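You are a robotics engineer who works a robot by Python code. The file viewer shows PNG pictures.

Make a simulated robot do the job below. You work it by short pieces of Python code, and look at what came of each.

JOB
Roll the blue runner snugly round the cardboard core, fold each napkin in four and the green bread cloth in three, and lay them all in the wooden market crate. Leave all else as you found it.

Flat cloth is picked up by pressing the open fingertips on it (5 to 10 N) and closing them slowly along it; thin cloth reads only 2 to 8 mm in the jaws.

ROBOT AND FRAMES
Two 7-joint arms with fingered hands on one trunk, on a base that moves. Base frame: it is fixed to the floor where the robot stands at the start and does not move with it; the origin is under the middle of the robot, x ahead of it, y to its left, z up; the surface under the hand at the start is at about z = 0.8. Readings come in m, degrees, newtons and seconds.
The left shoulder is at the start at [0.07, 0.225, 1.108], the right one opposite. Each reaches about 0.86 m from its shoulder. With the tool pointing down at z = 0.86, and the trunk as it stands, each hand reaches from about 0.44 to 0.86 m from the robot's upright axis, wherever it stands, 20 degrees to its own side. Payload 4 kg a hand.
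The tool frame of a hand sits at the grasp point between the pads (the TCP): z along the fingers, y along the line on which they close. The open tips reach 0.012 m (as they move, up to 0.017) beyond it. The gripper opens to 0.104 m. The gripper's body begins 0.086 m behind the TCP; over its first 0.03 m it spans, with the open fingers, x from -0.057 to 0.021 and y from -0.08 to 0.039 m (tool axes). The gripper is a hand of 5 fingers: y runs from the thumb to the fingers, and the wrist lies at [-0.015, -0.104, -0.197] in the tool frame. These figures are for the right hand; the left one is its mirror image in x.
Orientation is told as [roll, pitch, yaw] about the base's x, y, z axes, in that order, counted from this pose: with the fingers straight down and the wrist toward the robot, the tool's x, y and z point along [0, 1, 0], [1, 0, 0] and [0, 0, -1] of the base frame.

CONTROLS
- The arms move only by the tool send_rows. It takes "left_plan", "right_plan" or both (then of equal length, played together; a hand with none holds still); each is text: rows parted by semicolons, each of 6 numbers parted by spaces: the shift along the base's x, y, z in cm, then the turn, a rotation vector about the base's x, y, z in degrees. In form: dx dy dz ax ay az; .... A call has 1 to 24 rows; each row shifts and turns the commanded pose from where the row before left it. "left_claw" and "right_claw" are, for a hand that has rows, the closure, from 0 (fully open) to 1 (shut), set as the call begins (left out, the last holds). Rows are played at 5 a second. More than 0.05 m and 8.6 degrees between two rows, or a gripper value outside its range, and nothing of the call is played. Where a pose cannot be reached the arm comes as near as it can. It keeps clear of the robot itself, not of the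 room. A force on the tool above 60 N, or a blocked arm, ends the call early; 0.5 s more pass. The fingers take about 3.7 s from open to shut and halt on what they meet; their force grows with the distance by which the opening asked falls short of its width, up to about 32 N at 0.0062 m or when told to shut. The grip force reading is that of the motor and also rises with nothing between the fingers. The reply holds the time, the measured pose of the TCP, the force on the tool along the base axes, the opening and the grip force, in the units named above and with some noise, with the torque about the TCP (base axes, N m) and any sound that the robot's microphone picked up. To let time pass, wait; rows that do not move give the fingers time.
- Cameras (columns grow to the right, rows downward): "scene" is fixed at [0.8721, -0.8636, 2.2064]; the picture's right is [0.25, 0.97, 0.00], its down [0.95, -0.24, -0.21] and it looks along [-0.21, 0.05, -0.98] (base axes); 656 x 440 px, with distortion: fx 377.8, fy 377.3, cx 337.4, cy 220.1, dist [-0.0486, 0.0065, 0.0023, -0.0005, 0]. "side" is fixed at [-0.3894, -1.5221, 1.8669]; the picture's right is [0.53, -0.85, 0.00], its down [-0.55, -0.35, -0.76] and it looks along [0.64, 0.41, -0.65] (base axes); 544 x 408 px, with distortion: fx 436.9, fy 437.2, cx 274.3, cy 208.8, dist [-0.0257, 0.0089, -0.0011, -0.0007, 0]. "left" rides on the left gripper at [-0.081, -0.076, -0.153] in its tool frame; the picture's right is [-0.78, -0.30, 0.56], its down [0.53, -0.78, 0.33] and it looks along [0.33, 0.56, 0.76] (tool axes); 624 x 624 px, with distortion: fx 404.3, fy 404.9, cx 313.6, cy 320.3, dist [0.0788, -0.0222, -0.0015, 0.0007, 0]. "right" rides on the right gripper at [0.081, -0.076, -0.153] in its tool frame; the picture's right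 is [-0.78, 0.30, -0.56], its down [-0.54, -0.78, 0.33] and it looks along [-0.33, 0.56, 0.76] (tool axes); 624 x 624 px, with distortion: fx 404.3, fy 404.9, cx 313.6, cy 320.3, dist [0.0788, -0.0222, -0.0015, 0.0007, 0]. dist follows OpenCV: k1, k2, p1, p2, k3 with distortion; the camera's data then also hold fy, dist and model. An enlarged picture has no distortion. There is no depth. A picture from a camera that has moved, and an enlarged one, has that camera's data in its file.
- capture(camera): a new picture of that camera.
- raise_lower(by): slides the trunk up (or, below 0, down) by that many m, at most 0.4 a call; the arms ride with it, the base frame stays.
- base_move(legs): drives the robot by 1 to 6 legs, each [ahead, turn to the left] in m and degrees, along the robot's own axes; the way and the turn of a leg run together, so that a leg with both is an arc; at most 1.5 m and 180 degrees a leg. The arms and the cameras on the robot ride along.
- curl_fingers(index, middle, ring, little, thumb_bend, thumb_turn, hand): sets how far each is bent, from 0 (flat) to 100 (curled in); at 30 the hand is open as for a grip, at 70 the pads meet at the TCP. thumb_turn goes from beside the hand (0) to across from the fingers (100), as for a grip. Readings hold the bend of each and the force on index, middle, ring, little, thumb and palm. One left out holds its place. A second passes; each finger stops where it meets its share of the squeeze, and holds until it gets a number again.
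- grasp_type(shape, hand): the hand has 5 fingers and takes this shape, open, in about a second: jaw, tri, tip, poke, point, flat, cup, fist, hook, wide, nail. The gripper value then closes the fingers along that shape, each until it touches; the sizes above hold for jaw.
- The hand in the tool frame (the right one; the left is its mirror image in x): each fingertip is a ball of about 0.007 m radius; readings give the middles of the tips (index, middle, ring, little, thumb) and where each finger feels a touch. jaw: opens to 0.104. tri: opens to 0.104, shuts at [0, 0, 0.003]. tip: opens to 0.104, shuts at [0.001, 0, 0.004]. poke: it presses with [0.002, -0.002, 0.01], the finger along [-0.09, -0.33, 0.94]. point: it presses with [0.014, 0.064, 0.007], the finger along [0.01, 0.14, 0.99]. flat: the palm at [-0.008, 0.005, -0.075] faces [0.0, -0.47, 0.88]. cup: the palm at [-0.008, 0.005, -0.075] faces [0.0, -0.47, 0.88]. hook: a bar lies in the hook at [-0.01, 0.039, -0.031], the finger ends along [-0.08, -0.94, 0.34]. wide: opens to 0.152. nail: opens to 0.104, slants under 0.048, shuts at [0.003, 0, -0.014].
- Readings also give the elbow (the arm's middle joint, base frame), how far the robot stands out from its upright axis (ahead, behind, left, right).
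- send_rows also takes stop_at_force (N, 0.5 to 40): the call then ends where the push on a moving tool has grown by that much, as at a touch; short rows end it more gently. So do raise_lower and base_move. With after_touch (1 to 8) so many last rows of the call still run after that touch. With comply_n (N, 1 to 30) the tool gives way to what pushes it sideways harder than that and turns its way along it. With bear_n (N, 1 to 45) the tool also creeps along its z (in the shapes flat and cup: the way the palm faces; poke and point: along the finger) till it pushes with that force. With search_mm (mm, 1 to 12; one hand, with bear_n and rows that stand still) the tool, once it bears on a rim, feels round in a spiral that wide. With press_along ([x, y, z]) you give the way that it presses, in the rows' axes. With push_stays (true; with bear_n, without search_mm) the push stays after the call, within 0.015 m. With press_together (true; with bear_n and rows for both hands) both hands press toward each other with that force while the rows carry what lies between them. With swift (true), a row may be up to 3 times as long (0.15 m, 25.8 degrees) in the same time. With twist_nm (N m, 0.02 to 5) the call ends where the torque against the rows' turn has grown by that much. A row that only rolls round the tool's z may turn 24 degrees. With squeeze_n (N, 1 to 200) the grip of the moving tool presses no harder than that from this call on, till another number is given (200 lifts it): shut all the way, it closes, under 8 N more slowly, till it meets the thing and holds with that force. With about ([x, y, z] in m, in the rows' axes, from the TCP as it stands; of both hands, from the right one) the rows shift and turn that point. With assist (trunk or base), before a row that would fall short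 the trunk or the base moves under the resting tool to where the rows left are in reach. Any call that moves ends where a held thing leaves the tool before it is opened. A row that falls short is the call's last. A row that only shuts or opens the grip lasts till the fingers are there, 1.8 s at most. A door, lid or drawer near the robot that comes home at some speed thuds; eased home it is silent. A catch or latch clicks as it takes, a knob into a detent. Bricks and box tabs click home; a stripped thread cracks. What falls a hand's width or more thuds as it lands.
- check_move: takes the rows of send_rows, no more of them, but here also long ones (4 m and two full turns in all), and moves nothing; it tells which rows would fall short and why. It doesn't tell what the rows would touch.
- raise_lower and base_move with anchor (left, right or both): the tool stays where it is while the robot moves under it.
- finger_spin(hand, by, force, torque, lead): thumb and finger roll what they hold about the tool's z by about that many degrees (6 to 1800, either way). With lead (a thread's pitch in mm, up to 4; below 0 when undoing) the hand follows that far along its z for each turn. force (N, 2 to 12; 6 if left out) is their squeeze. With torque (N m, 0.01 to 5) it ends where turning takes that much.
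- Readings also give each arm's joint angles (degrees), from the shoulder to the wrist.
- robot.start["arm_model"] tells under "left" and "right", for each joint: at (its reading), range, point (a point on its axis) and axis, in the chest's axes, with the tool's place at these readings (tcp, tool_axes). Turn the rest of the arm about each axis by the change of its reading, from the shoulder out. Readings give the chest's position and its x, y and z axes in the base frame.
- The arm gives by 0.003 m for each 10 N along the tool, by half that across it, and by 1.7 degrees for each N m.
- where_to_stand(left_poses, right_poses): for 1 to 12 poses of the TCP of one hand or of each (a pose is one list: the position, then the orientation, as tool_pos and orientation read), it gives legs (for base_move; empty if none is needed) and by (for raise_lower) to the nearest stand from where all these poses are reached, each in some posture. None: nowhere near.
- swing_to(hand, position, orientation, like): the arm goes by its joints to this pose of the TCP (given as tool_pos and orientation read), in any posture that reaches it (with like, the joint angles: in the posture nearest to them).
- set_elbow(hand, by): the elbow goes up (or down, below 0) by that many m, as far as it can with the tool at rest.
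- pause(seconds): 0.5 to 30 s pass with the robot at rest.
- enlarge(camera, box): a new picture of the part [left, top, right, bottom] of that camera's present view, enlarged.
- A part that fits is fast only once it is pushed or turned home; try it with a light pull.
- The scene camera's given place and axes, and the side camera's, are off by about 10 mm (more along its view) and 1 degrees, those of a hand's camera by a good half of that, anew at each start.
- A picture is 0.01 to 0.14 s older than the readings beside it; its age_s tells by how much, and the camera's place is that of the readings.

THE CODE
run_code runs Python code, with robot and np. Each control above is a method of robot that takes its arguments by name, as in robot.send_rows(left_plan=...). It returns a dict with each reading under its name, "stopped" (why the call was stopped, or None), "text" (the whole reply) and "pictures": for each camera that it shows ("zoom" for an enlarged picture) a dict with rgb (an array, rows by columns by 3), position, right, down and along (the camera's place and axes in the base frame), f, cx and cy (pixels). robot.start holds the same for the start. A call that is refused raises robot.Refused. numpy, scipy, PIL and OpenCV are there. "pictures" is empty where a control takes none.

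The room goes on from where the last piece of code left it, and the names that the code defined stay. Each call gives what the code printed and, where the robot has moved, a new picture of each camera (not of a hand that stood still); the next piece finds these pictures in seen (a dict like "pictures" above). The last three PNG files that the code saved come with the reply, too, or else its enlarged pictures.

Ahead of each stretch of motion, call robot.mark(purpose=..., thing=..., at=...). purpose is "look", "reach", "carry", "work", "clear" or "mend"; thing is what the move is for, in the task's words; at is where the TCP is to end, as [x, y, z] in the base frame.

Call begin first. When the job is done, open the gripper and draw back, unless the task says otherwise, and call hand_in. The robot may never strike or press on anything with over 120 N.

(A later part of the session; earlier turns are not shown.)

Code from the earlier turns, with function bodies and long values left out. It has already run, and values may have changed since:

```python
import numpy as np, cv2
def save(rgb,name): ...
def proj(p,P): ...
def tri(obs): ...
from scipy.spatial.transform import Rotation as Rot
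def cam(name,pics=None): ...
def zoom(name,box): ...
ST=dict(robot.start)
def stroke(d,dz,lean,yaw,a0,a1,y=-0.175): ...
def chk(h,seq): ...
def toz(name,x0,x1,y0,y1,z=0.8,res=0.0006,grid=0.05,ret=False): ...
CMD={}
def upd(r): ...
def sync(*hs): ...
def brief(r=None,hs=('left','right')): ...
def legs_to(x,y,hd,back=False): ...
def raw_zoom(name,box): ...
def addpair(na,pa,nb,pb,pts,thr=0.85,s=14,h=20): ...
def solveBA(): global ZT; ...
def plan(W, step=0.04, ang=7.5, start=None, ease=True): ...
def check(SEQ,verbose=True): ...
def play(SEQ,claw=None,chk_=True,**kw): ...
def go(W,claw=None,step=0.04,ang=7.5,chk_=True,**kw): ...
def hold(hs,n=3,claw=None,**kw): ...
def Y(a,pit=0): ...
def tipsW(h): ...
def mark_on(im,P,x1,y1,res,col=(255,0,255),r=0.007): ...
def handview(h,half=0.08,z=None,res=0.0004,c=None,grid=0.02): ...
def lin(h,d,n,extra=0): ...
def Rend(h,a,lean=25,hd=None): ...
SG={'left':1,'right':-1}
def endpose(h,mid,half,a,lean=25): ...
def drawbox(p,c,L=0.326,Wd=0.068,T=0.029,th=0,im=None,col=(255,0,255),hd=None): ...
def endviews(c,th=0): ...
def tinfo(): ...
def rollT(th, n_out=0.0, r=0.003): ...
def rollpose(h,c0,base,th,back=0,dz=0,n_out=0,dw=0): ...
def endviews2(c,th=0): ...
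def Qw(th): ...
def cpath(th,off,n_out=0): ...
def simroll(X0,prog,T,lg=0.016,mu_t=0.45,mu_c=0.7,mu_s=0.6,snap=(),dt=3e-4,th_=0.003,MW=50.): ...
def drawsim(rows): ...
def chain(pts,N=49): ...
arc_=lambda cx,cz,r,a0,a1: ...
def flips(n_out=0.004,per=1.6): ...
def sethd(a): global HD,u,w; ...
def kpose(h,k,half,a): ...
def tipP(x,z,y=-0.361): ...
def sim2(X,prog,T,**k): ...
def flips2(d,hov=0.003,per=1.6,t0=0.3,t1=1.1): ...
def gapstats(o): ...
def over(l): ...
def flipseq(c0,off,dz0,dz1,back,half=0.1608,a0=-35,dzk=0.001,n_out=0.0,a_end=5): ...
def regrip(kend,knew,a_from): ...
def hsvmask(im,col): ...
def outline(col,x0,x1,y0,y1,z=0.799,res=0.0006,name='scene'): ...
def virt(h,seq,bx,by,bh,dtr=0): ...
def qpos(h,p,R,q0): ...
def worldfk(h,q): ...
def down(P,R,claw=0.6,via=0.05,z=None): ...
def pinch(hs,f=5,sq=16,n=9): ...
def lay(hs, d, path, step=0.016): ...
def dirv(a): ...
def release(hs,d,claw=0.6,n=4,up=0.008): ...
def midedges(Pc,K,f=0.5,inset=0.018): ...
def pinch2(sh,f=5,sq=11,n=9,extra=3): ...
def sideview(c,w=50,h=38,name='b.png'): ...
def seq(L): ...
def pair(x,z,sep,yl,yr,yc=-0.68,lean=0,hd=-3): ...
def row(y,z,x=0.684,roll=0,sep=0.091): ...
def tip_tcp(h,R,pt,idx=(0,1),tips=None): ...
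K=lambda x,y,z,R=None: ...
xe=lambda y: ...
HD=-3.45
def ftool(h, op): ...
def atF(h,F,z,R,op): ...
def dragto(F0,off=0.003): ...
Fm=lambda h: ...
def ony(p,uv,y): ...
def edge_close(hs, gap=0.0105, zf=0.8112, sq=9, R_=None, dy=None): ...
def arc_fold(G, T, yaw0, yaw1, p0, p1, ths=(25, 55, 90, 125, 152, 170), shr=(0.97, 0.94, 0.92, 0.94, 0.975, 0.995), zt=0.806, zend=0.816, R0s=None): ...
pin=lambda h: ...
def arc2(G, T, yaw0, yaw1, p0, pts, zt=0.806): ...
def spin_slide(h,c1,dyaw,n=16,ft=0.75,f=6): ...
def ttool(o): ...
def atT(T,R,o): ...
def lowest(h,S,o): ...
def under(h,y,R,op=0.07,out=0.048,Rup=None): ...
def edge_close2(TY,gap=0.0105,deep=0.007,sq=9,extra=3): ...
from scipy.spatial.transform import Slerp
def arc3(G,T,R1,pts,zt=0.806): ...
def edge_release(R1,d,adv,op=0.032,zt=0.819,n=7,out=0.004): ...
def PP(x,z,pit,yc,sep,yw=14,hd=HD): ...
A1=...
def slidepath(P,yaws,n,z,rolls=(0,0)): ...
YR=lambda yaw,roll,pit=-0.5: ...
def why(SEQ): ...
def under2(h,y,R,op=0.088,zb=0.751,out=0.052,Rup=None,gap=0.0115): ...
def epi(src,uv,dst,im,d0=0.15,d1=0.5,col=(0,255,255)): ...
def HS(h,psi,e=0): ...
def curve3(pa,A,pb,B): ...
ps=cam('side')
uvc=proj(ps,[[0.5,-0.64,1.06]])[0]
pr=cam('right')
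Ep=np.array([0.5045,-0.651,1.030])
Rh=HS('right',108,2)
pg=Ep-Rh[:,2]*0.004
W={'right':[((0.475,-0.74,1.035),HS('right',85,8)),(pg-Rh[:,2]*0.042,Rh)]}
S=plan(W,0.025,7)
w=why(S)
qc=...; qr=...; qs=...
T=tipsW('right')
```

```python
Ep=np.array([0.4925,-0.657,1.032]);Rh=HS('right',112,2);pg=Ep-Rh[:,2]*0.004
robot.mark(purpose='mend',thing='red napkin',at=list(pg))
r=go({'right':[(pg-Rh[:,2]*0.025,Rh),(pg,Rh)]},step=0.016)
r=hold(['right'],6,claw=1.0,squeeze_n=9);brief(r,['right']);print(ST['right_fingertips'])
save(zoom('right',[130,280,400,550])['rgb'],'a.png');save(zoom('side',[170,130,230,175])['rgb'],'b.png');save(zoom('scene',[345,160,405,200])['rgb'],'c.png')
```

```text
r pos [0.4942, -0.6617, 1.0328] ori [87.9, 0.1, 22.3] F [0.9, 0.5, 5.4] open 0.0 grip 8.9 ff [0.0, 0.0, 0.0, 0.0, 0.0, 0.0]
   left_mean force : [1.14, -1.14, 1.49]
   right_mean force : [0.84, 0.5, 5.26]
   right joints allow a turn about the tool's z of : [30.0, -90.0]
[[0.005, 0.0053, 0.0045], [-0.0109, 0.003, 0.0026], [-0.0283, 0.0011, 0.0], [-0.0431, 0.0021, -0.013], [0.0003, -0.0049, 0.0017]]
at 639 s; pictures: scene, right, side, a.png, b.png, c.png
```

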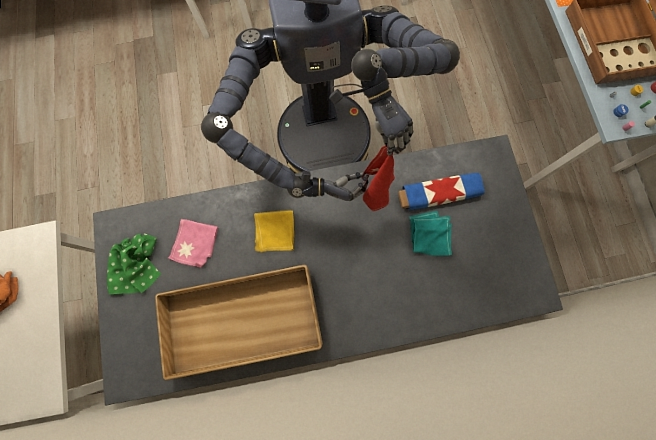

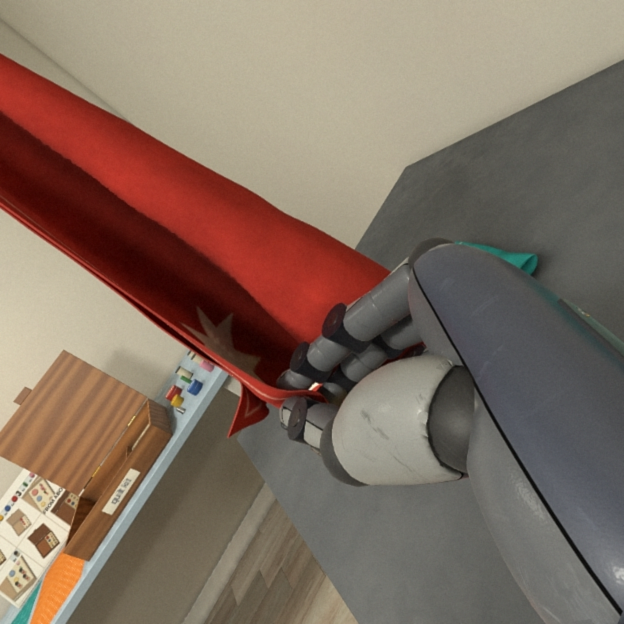

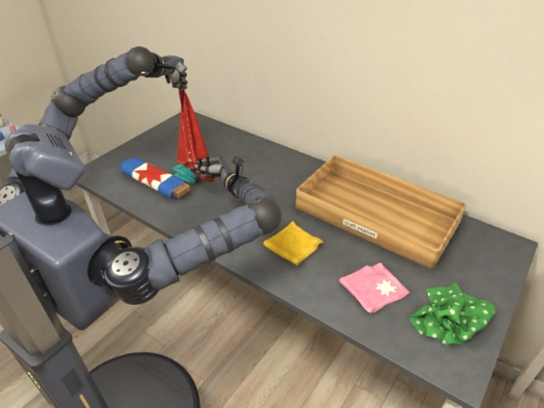

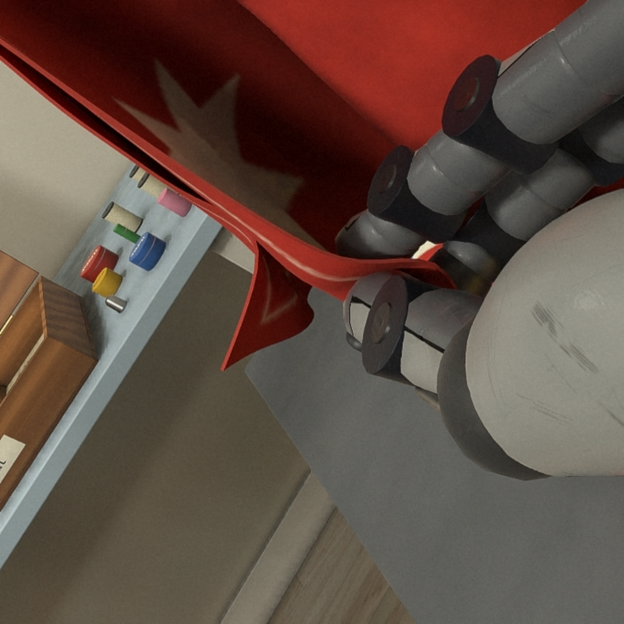

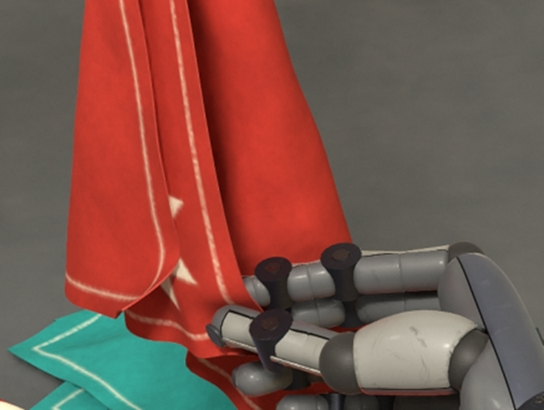

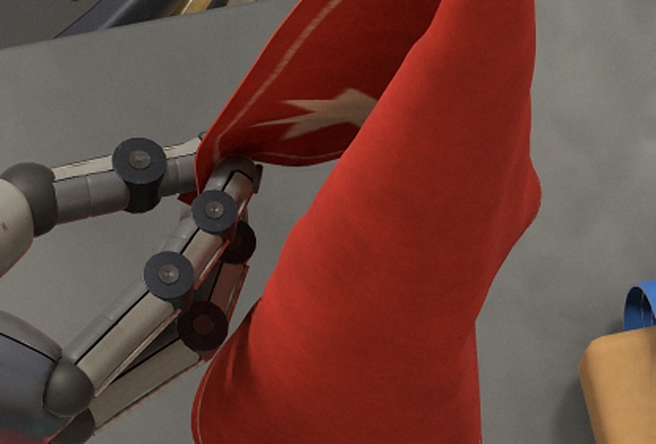

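```python
sync();GP={h:pin(h) for h in SG};sepR=np.linalg.norm(GP['left']-GP['right']);print(sepR)
def spread(END,sep,n=18,slack=0.012):
    G0={h:CMD[h][0]+CMD[h][1]@np.array([0,-0.002,0.004]) for h in SG};G1={h:END[h][0]+END[h][1]@np.array([0,-0.002,0.004]) for h in SG}
    c0,c1=(G0['left']+G0['right'])/2,(G1['left']+G1['right'])/2;u0,u1=G0['left']-G0['right'],G1['left']-G1['right'];s0=np.linalg.norm(u0);u0/=s0;u1/=np.linalg.norm(u1)
    om=np.arccos(np.clip(u0@u1,-1,1));S={h:[] for h in SG};sl={h:Slerp([0,1],Rot.from_matrix([CMD[h][1],END[h][1]])) for h in SG}
    for t in np.linspace(0,1,n+1)[1:]:
        a=t*t*(3-2*t)*0.45+t*0.55;u=(np.sin((1-a)*om)*u0+np.sin(a*om)*u1)/np.sin(om);s=s0+(sep-s0)*a-slack*np.sin(np.pi*a)
        for h in SG:
            R=sl[h](min(1,a)).as_matrix();S[h].append((c0+(c1-c0)*a+SG[h]*u*s/2-R@np.array([0,-0.002,0.004]),R))
    return S
ycR=-0.735;sepR=0.258
END=PP(0.575,1.145,-40,ycR,sepR,yw=16)
S=spread(END,sepR,n=20);w=why(S);print(w,max(np.degrees(Rot.from_matrix(S['right'][i+1][1]@S['right'][i][1].T).magnitude()) for i in range(19)))
if w=='ok':
    robot.mark(purpose='mend',thing='red napkin',at=list(END['right'][0]))
    r=play(S);brief(r)
    sideview([0.57,-0.73,0.98],85,64)
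    save(zoom('scene',[290,130,440,250])['rgb'],'a.png')
```

```text
0.25825070629351765
ok 6.012955698085387
l pos [0.5817, -0.6061, 1.1495] ori [0.1, -40.0, -19.5] F [-0.7, -1.0, 2.2] open 0.0 grip 8.6 ff [0.0, 0.1, 0.0, 0.1, 0.0, 0.0]
r pos [0.5661, -0.863, 1.1486] ori [0.0, -40.0, 12.6] F [-1.6, -1.2, 1.3] open 0.0 grip 8.4 ff [0.1, 0.0, 0.0, 0.0, 0.0, 0.1]
   left joints allow a turn about the tool's z of : [200.0, -130.0]
   right joints allow a turn about the tool's z of : [130.0, -360.0]
at 644 s; pictures: scene, right, left, side, b.png, a.png
```

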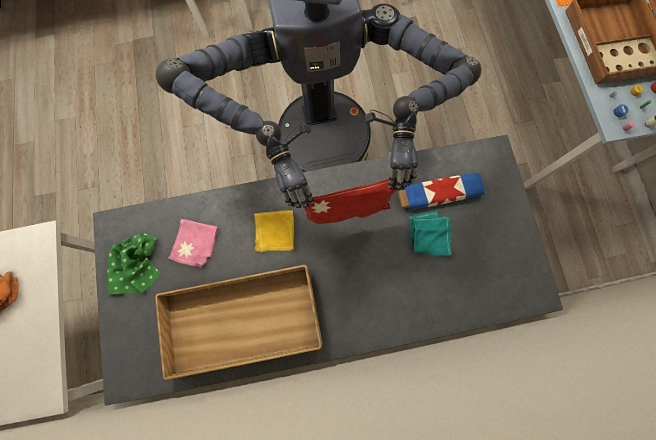

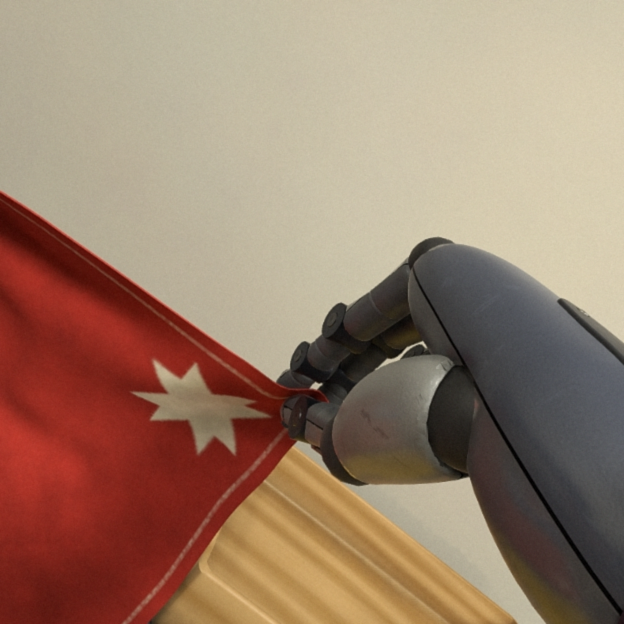

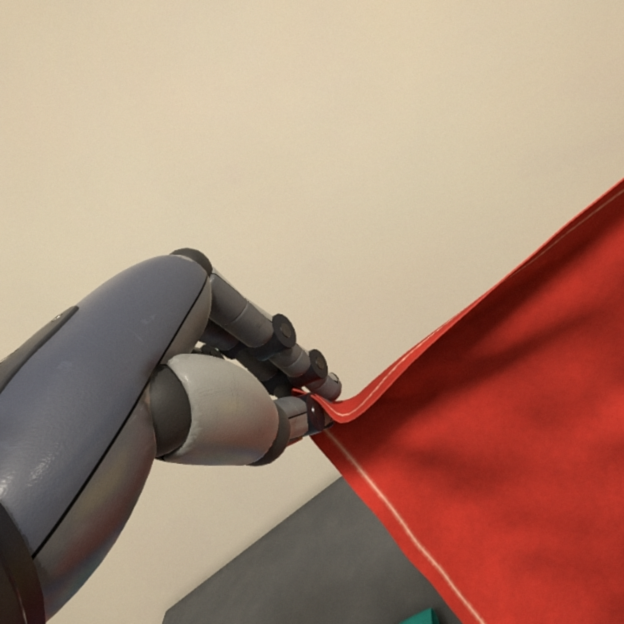

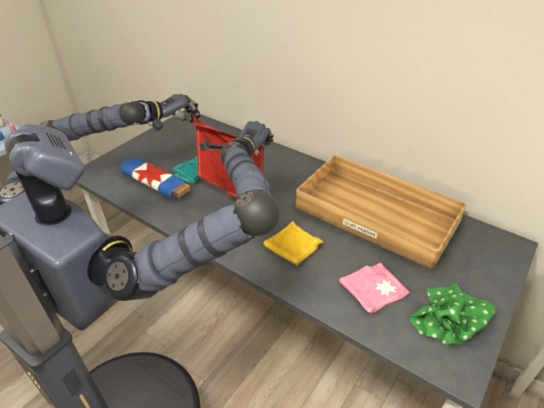

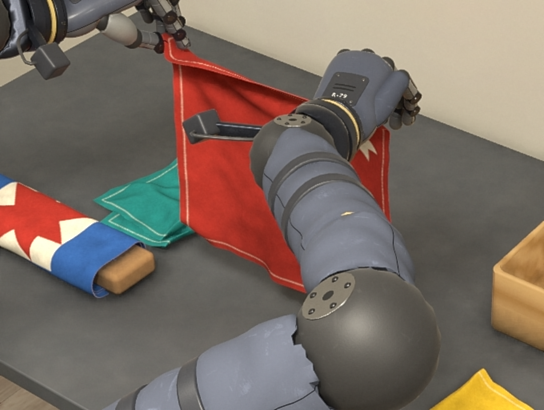

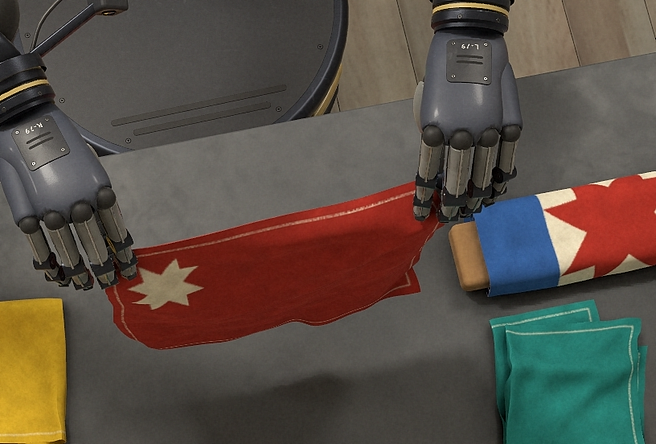

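```python
def PP2(x,z,pit,yc,sep,yl,yr,hd=HD):
    c=np.array([x,yc,z]);e=dirv(90+hd);o={}
    for h,yw in (('left',yl),('right',yr)):
        R=Y(hd-SG[h]*yw,pit);o[h]=(c+SG[h]*e*sep/2-R@np.array([0,-0.002,0.004]),R)
    return o
ycR=-0.745;sepR=0.259
L=[PP2(x,z,-43,ycR,sepR,22,14) for x,z in ((0.655,1.125),(0.63,1.075),(0.56,0.985),(0.47,0.90),(0.405,0.85),(0.365,0.824))]
S=plan(seq(L),step=0.025);ok=check(S)
if ok:
    robot.mark(purpose='mend',thing='red napkin',at=L[-1]['right'][0].tolist())
    r=play(S);brief(r)
    PK,KK=outline('red',0.40,0.75,-0.93,-0.56)
    print({h:pin(h).round(4) for h in SG})
    save(toz('scene',0.30,0.74,-0.96,-0.50,z=0.8,res=0.0006,grid=0.02),'a.png')
    save(np.hstack([zoom('left',[230,300,430,500])['rgb'],zoom('right',[200,300,400,500])['rgb']]),'c.png')
```

```text
l pos [0.3709, -0.6152, 0.828] ori [0.1, -43.1, -25.5] F [1.5, -2.3, 2.1] open 0.0 grip 8.7 ff [0.0, 0.0, 0.1, 0.0, 0.0, 0.1]
r pos [0.3553, -0.8745, 0.8273] ori [-0.1, -43.2, 10.6] F [0.0, -0.9, 1.3] open 0.0 grip 8.9 ff [0.0, 0.0, 0.1, 0.0, 0.1, 0.1]
   left joints allow a turn about the tool's z of : [100.0, -120.0]
   right joints allow a turn about the tool's z of : [120.0, -80.0]
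red angle 0.0 size 0.239 x 0.299 area 0.0678 {'NL': [0.4, -0.598], 'NR': [0.4, -0.891], 'FL': [0.618, -0.606], 'FR': [0.633, -0.891]}
{'left': array([ 0.3721, -0.6157,  0.8237]), 'right': array([ 0.3566, -0.8743,  0.823 ])}
at 650 s; pictures: scene, right, left, side, a.png, c.png
```

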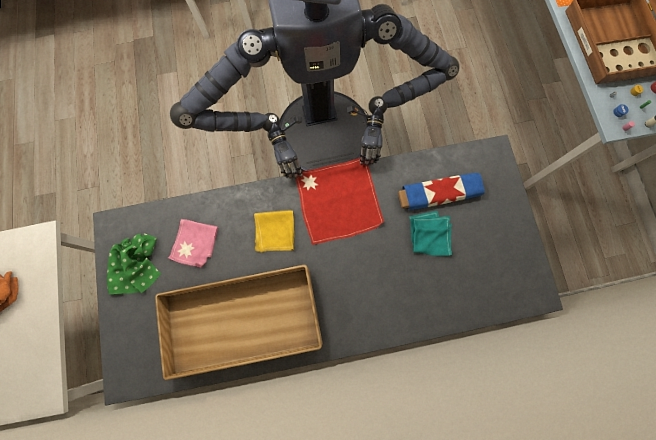

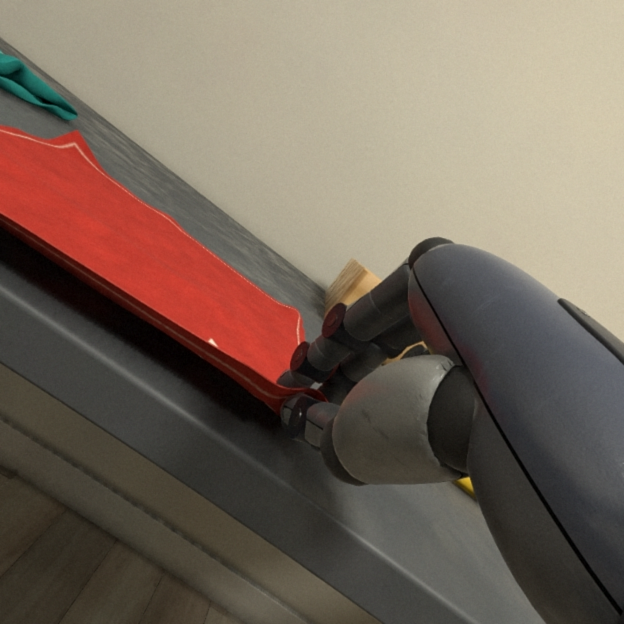

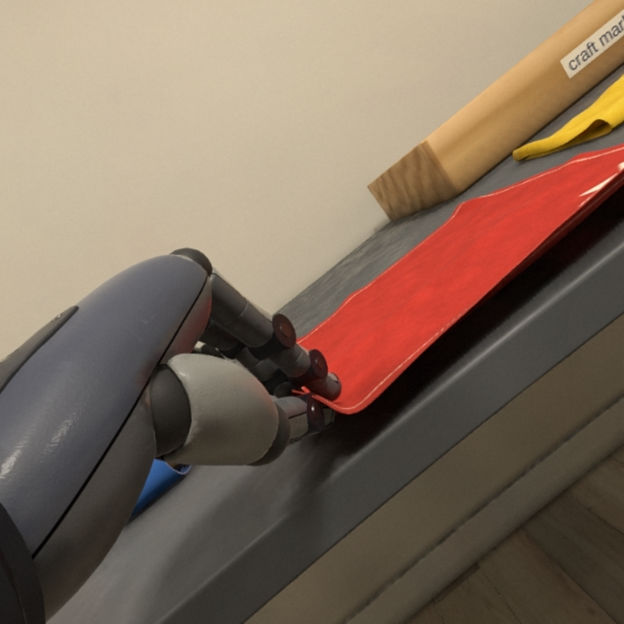

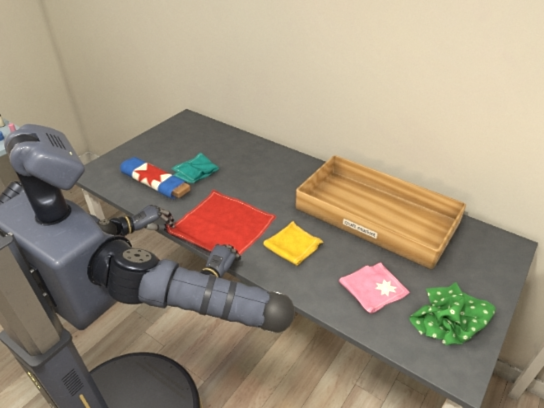

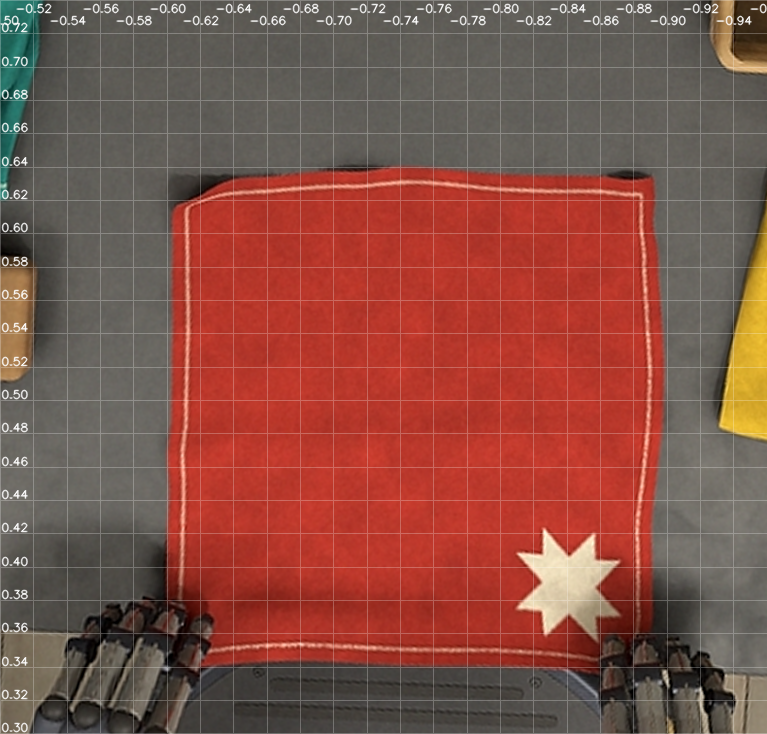

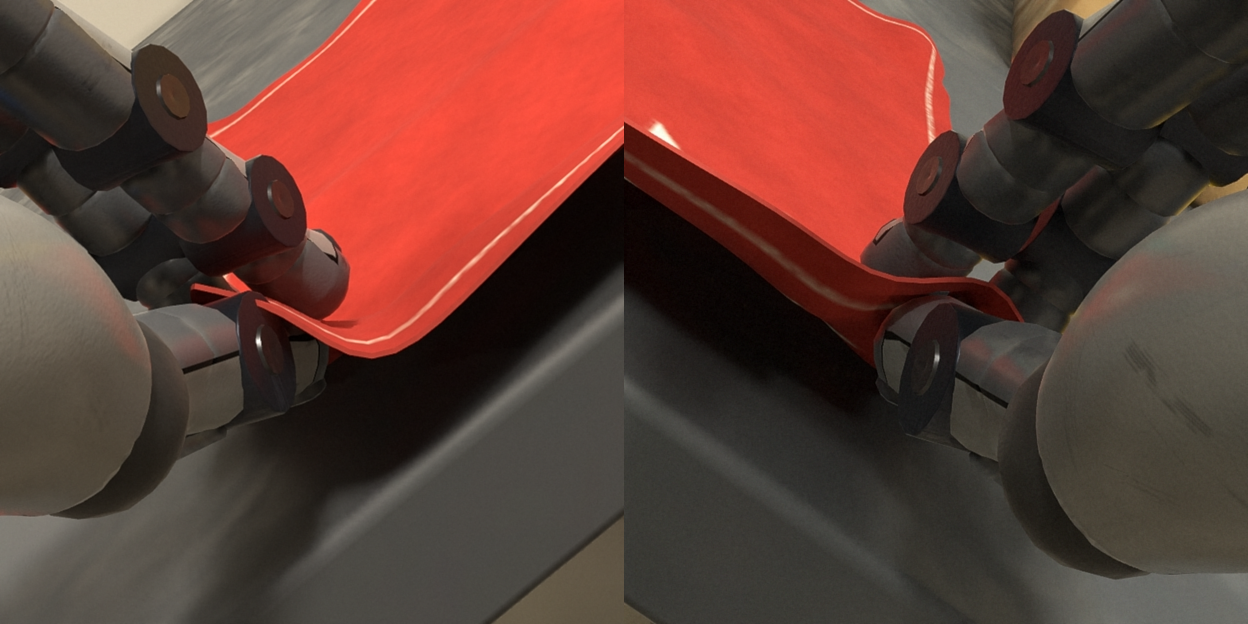

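```python
sync();G={h:pin(h) for h in SG};hd=-1.5;d=dirv(hd);e=dirv(hd+90)
T={'left':np.array([0.625,-0.619,0]),'right':np.array([0.622,-0.877,0])}
R1={'left':Y(hd-18,16),'right':Y(hd+12,16)}
A2=[(0.02,0.17,0.08)]+A1[1:]
WY=arc3(G,T,R1,A2);S=plan(WY,0.018,5.5);ok=check(S);print(ok,len(S['left']))
if ok:
    robot.mark(purpose='mend',thing='red napkin',at=WY['left'][-1][0].tolist())
    r=play(S);brief(r)
    sideview([0.56,-0.745,0.82],70,52)
    save(toz('scene',0.42,0.74,-0.96,-0.52,z=0.803,res=0.0006,grid=0.02),'a.png')
    save(np.hstack([zoom('left',[200,280,460,540])['rgb'],zoom('right',[170,280,430,540])['rgb']]),'c.png')
```

```text
True 22
l pos [0.6283, -0.6201, 0.8229] ori [-0.2, 15.8, -19.6] F [0.9, 0.6, 1.6] open 0.0 grip 9.3 ff [0.1, 0.0, 0.0, 0.1, 0.0, 0.1]
r pos [0.6249, -0.8759, 0.8221] ori [0.1, 16.1, 10.3] F [1.7, 0.0, -0.4] open 0.0 grip 8.9 ff [0.0, 0.1, 0.0, 0.1, 0.0, 0.0]
   left joints allow a turn about the tool's z of : [30.0, -60.0]
   right joints allow a turn about the tool's z of : [60.0, -30.0]
at 655 s; pictures: scene, right, left, side, b.png, a.png, c.png
```

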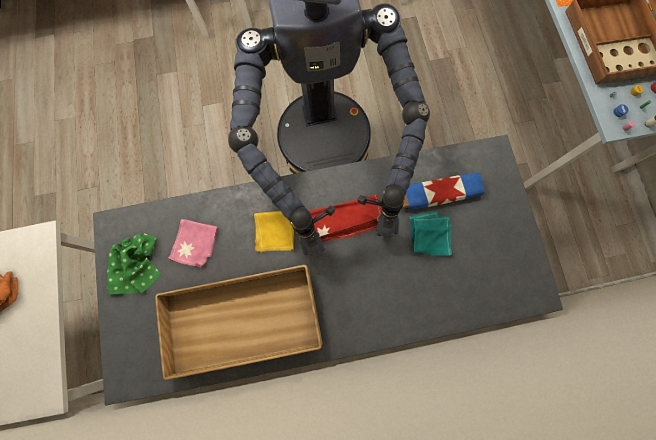

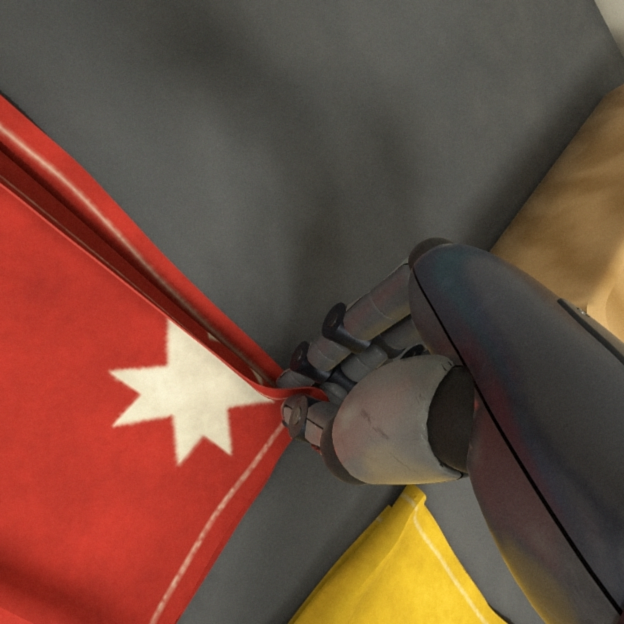

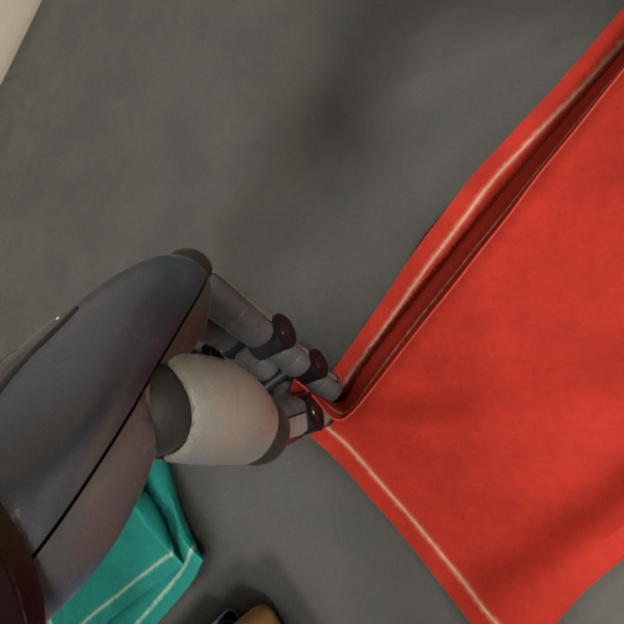

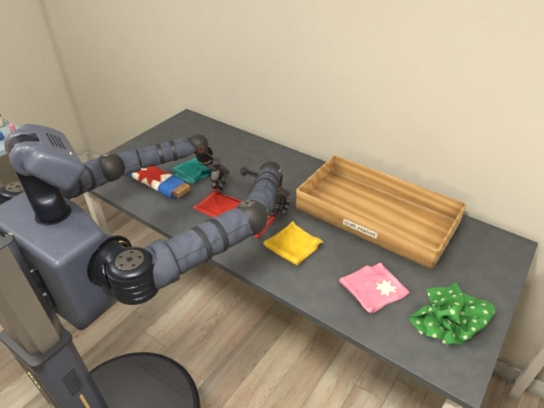

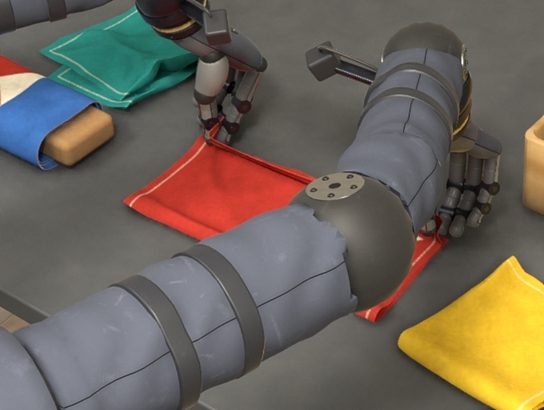

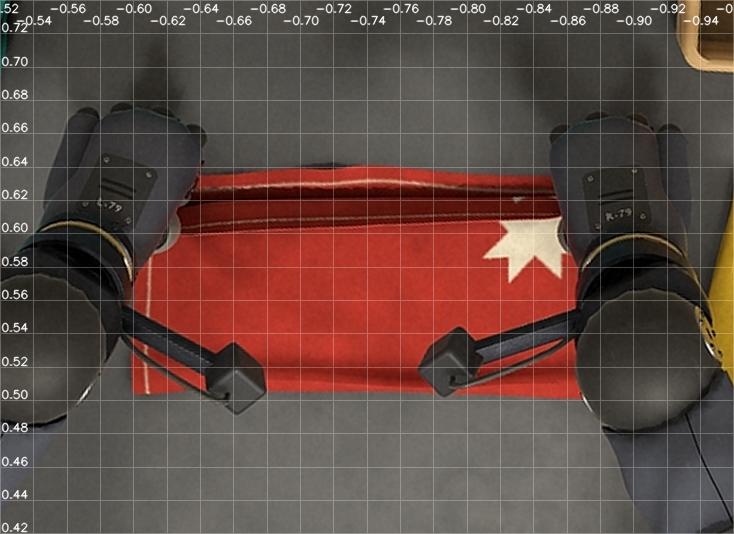

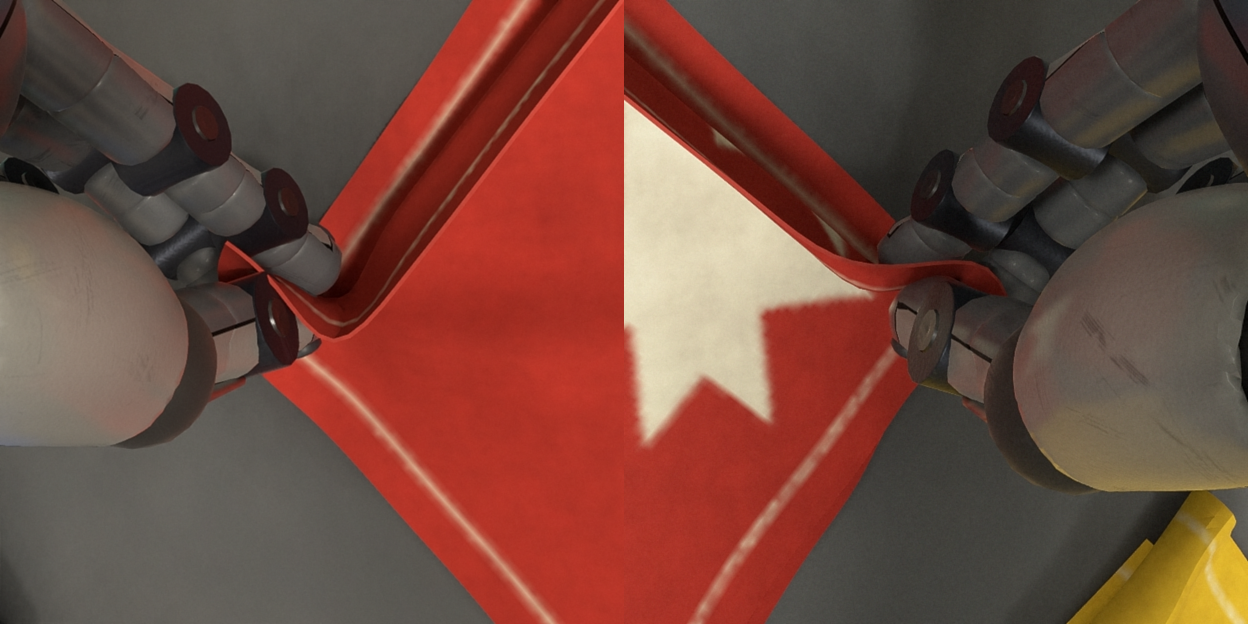

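```python
robot.mark(purpose='mend',thing='red napkin',at=[0.62,-0.87,0.88])
edge_release({'left':Y(hd-18,2),'right':Y(hd+12,2)},d,{'left':0.028,'right':0.024},op=0.034,zt=0.817,out=-0.004)
r=go({h:[(CMD[h][0]+d*0.004+[0,0,0.02],CMD[h][1]),(CMD[h][0]+SG[h]*e*(0.03 if h=='left' else 0.0)+[-0.05,0,0.075],Y(hd-SG[h]*30,-4))] for h in SG},step=0.025);brief(r)
sideview([0.56,-0.745,0.82],70,52)
save(toz('scene',0.42,0.74,-0.96,-0.52,z=0.803,res=0.0006,grid=0.02),'a.png')
```

```text
l pos [0.6223, -0.6, 0.8948] ori [0.2, -4.4, -31.7] F [-0.4, -0.4, 0.8] open 0.0347 grip 0.0 ff [0.1, 0.0, 0.1, 0.0, 0.1, 0.0]
r pos [0.6161, -0.8696, 0.8952] ori [-0.2, -4.2, 28.4] F [0.3, -0.7, -0.7] open 0.0347 grip 0.0 ff [0.1, 0.0, 0.0, 0.1, 0.0, 0.1]
   left joints allow a turn about the tool's z of : [60.0, -120.0]
   right joints allow a turn about the tool's z of : [130.0, -60.0]
at 659 s; pictures: scene, right, left, side, b.png, a.png
```

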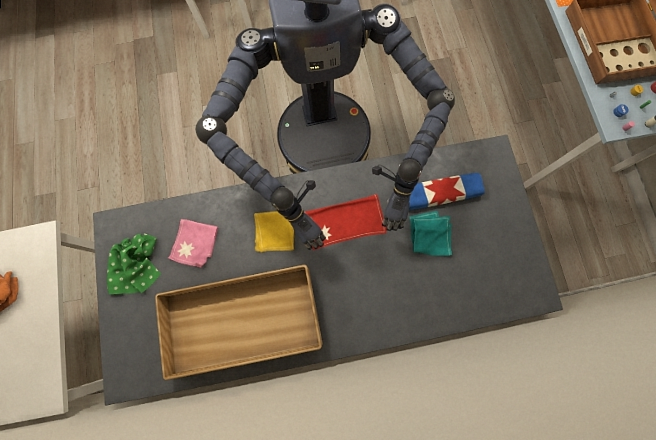

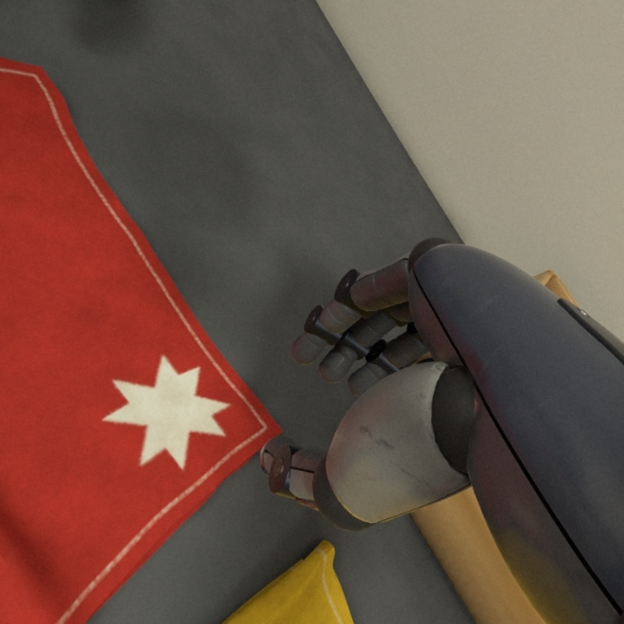

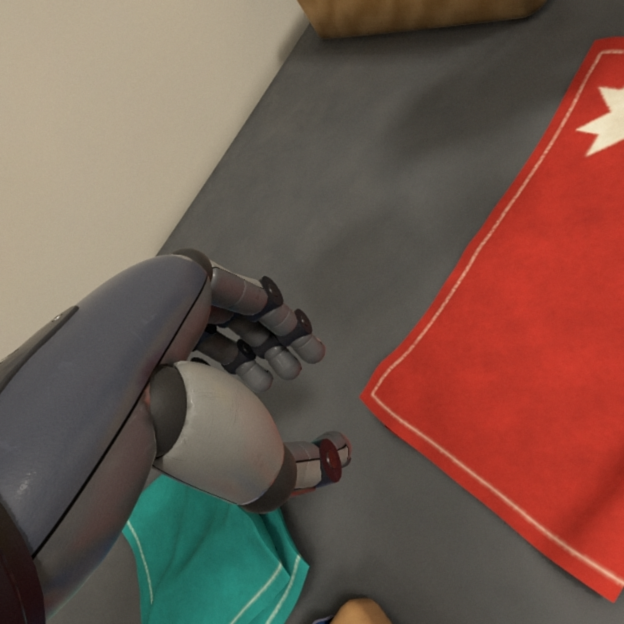

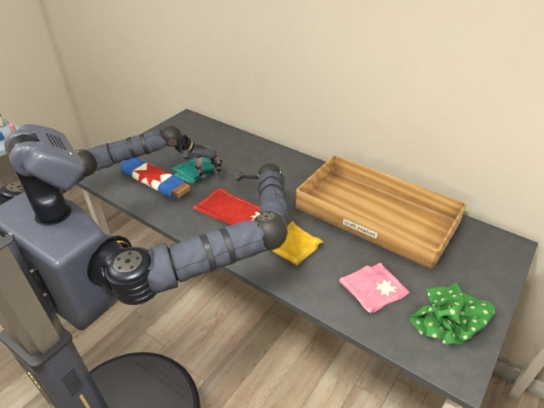

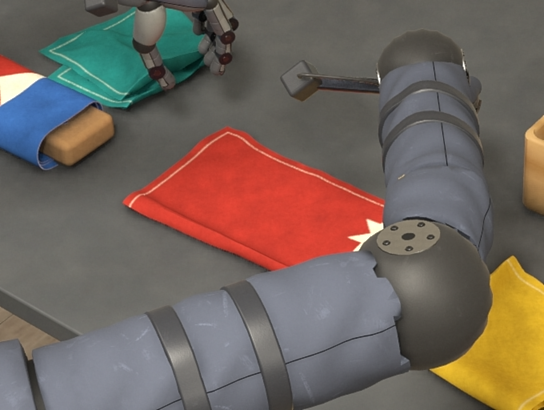

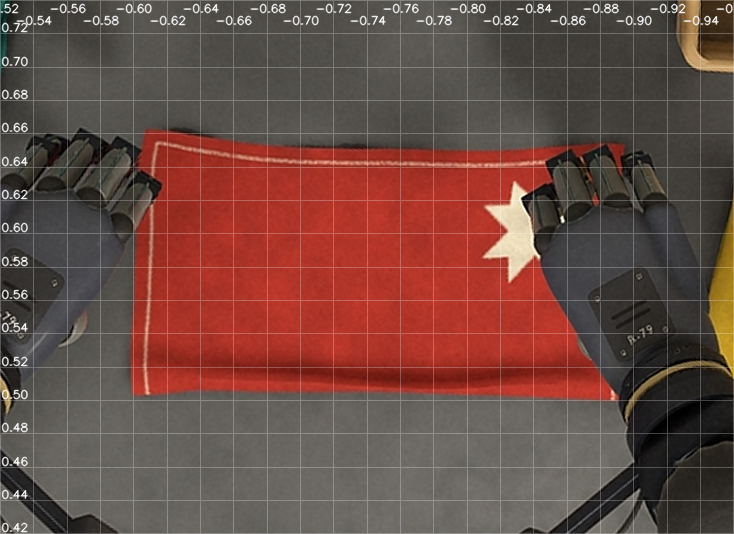

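```python
c0=np.array([0.578,-0.748,0]);c1=np.array([xe(-0.745)-0.019+0.147,-0.745,0])
W={'right':[((0.585,-0.805,0.875),Y(62)),((c0[0],c0[1],0.845),Y(88,-0.5)),((c0[0],c0[1],0.818),Y(88,-0.5))],
   'left':[((0.56,-0.555,0.905),Y(-36,-6)),((0.50,-0.525,0.905),Y(-38,-12)),((0.46,-0.52,0.90),Y(-38,-16))]}
robot.mark(purpose='mend',thing='red napkin',at=[c0[0],c0[1],0.813])
r=go(W,claw={'right':0.08,'left':0.2},step=0.03,ang=6.5)
hold(['right'],4,bear_n=6);sync('right');brief(hs=['right'])
robot.mark(purpose='mend',thing='red napkin',at=[c1[0],c1[1],0.813])
r=play(spin_slide('right',c1,-96,n=17),bear_n=6);sync('right');brief(r)
sideview([0.36,-0.75,0.80],36,27)
save(toz('scene',0.28,0.70,-0.96,-0.54,z=0.802,res=0.0006,grid=0.02),'a.png')
```

```text
r pos [0.5789, -0.7463, 0.8117] ori [0.0, -0.8, 87.7] F [0.3, -1.7, 2.8] open 0.095 grip 0.1 ff [0.0, 0.0, 0.0, 0.0, 0.0, 0.0]
l pos [0.46, -0.5196, 0.9007] ori [0.0, -16.0, -38.3] F [0.2, -2.1, 0.0] open 0.0832 grip 0.1 ff [0.0, 0.0, 0.0, 0.0, 0.1, 0.0]
r pos [0.4756, -0.7448, 0.8117] ori [0.0, -1.0, -8.0] F [0.2, -0.5, 5.6] open 0.0891 grip 0.0 ff [0.0, 0.0, 0.0, 0.0, 0.0, 0.0]
   right joints allow a turn about the tool's z of : [110.0, -220.0]
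at 667 s; pictures: scene, right, left, side, b.png, a.png
```

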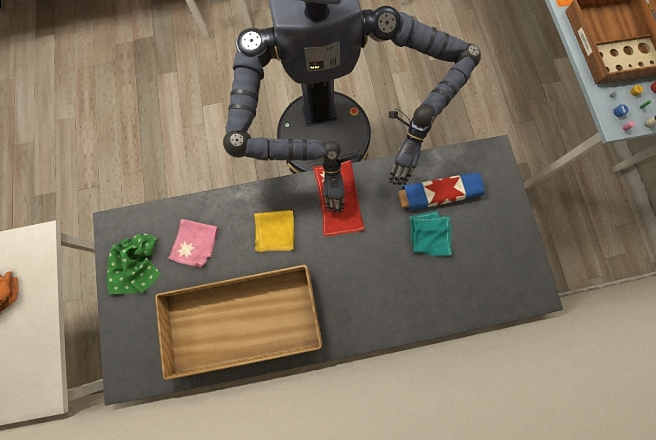

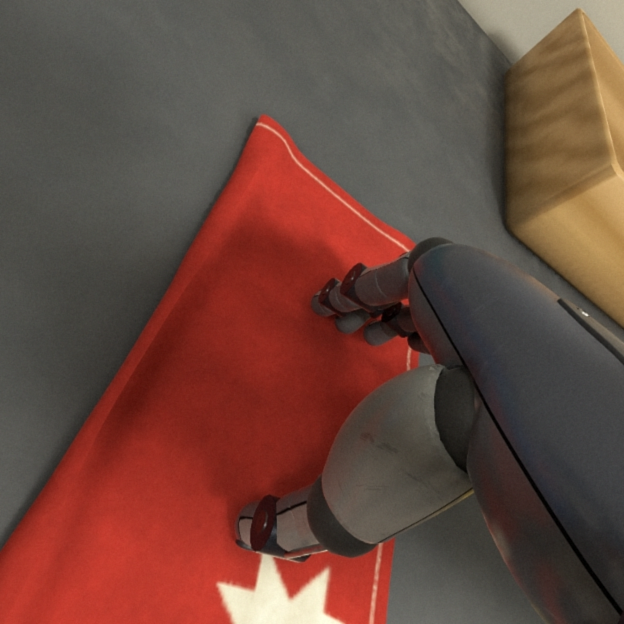

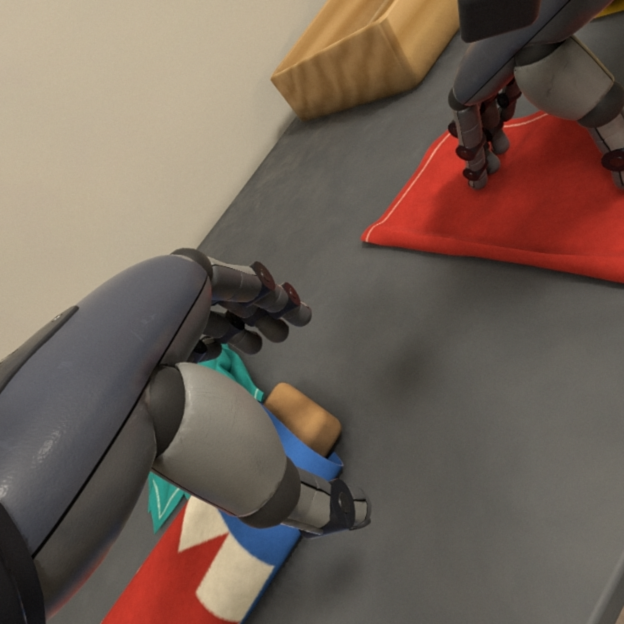

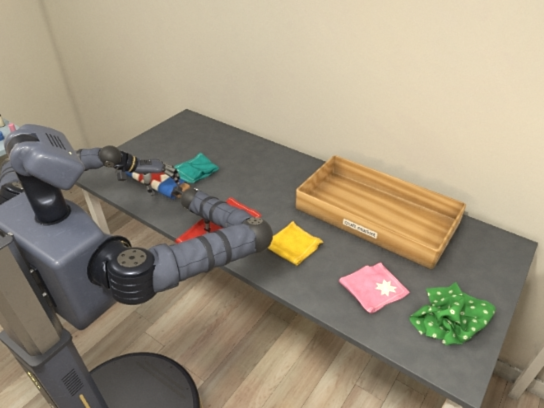

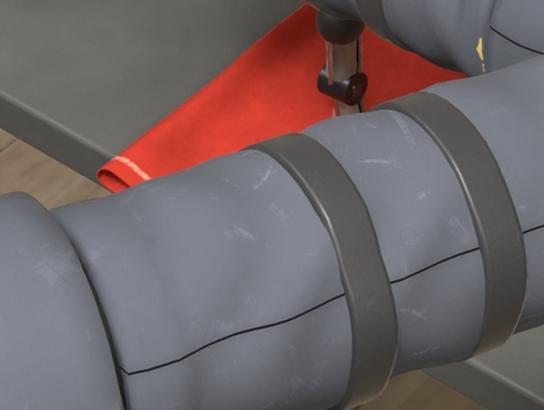

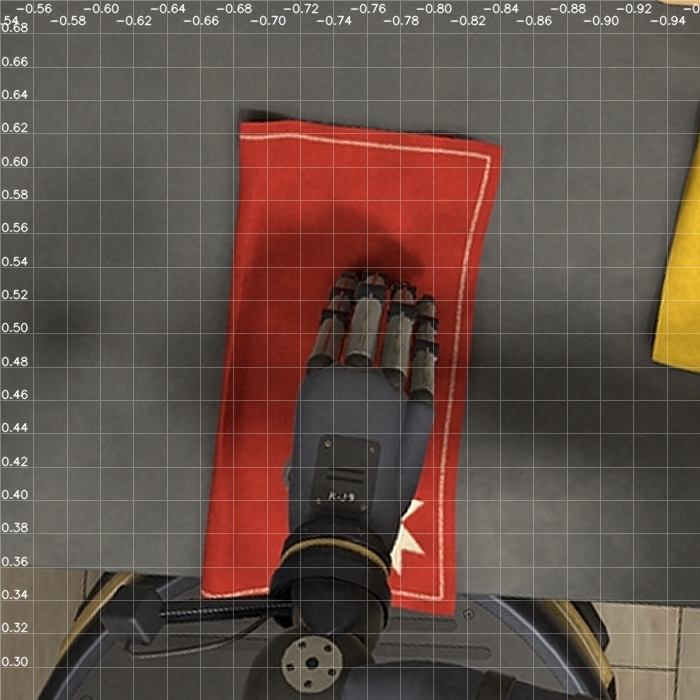

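```python
play({'right':lin('right',(-0.007,0,0),2)},chk_=False,bear_n=6);sync()
TY={'left':-0.684,'right':-0.784}
RG={h:Y(HD-SG[h]*25,-43) for h in SG};p,R=CMD['right']
def U2(h,y,R,Rup,op=0.078,zb=0.758):
    U=under2(h,y,R,op=op,zb=zb,Rup=Rup);s=SG[h]
    return [(q+[0,s*k,0],Rq) for (q,Rq),k in zip(U,(0.012,0.010,0.009,0.009))]
W={'right':[(p+[0,0,0.025],R),((0.405,-0.795,0.868),Y(8,-16))]+U2('right',TY['right'],RG['right'],Y(HD+24,-30)),
   'left':[((0.45,-0.535,0.895),Y(-37,-18)),((0.40,-0.61,0.875),Y(-33,-20))]+U2('left',TY['left'],RG['left'],Y(HD-27,-30))}
S=plan(W,0.024,6);ok=check(S)
if ok:
    robot.mark(purpose='mend',thing='red napkin',at=W['right'][-1][0].tolist())
    r=play({h:S[h][:2] for h in S},chk_=False);r=play({h:S[h][2:] for h in S},claw=1-0.078/0.103,chk_=False);brief(r)
    for h in SG: print(tipsW(h).round(3)[[0,1,4]].tolist())
    save(toz('scene',0.28,0.70,-0.96,-0.54,z=0.802,res=0.0006,grid=0.02),'a.png')
```

```text
l pos [0.3676, -0.6899, 0.7926] ori [-0.1, -43.1, -28.6] F [0.5, -1.9, 2.1] open 0.0789 grip 0.0 ff [0.0, 0.0, 0.0, 0.0, 0.1, 0.1]
r pos [0.3616, -0.7821, 0.7888] ori [0.1, -42.4, 21.5] F [-1.1, -0.4, 1.0] open 0.0779 grip 0.1 ff [0.1, 0.0, 0.1, 0.0, 0.0, 0.1]
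   left joints allow a turn about the tool's z of : [120.0, -90.0]
   right joints allow a turn about the tool's z of : [130.0, -100.0]
[[0.397, -0.712, 0.821], [0.405, -0.699, 0.821], [0.339, -0.674, 0.759]]
[[0.393, -0.763, 0.817], [0.4, -0.779, 0.817], [0.331, -0.794, 0.755]]
at 674 s; pictures: scene, right, left, side, a.png
```

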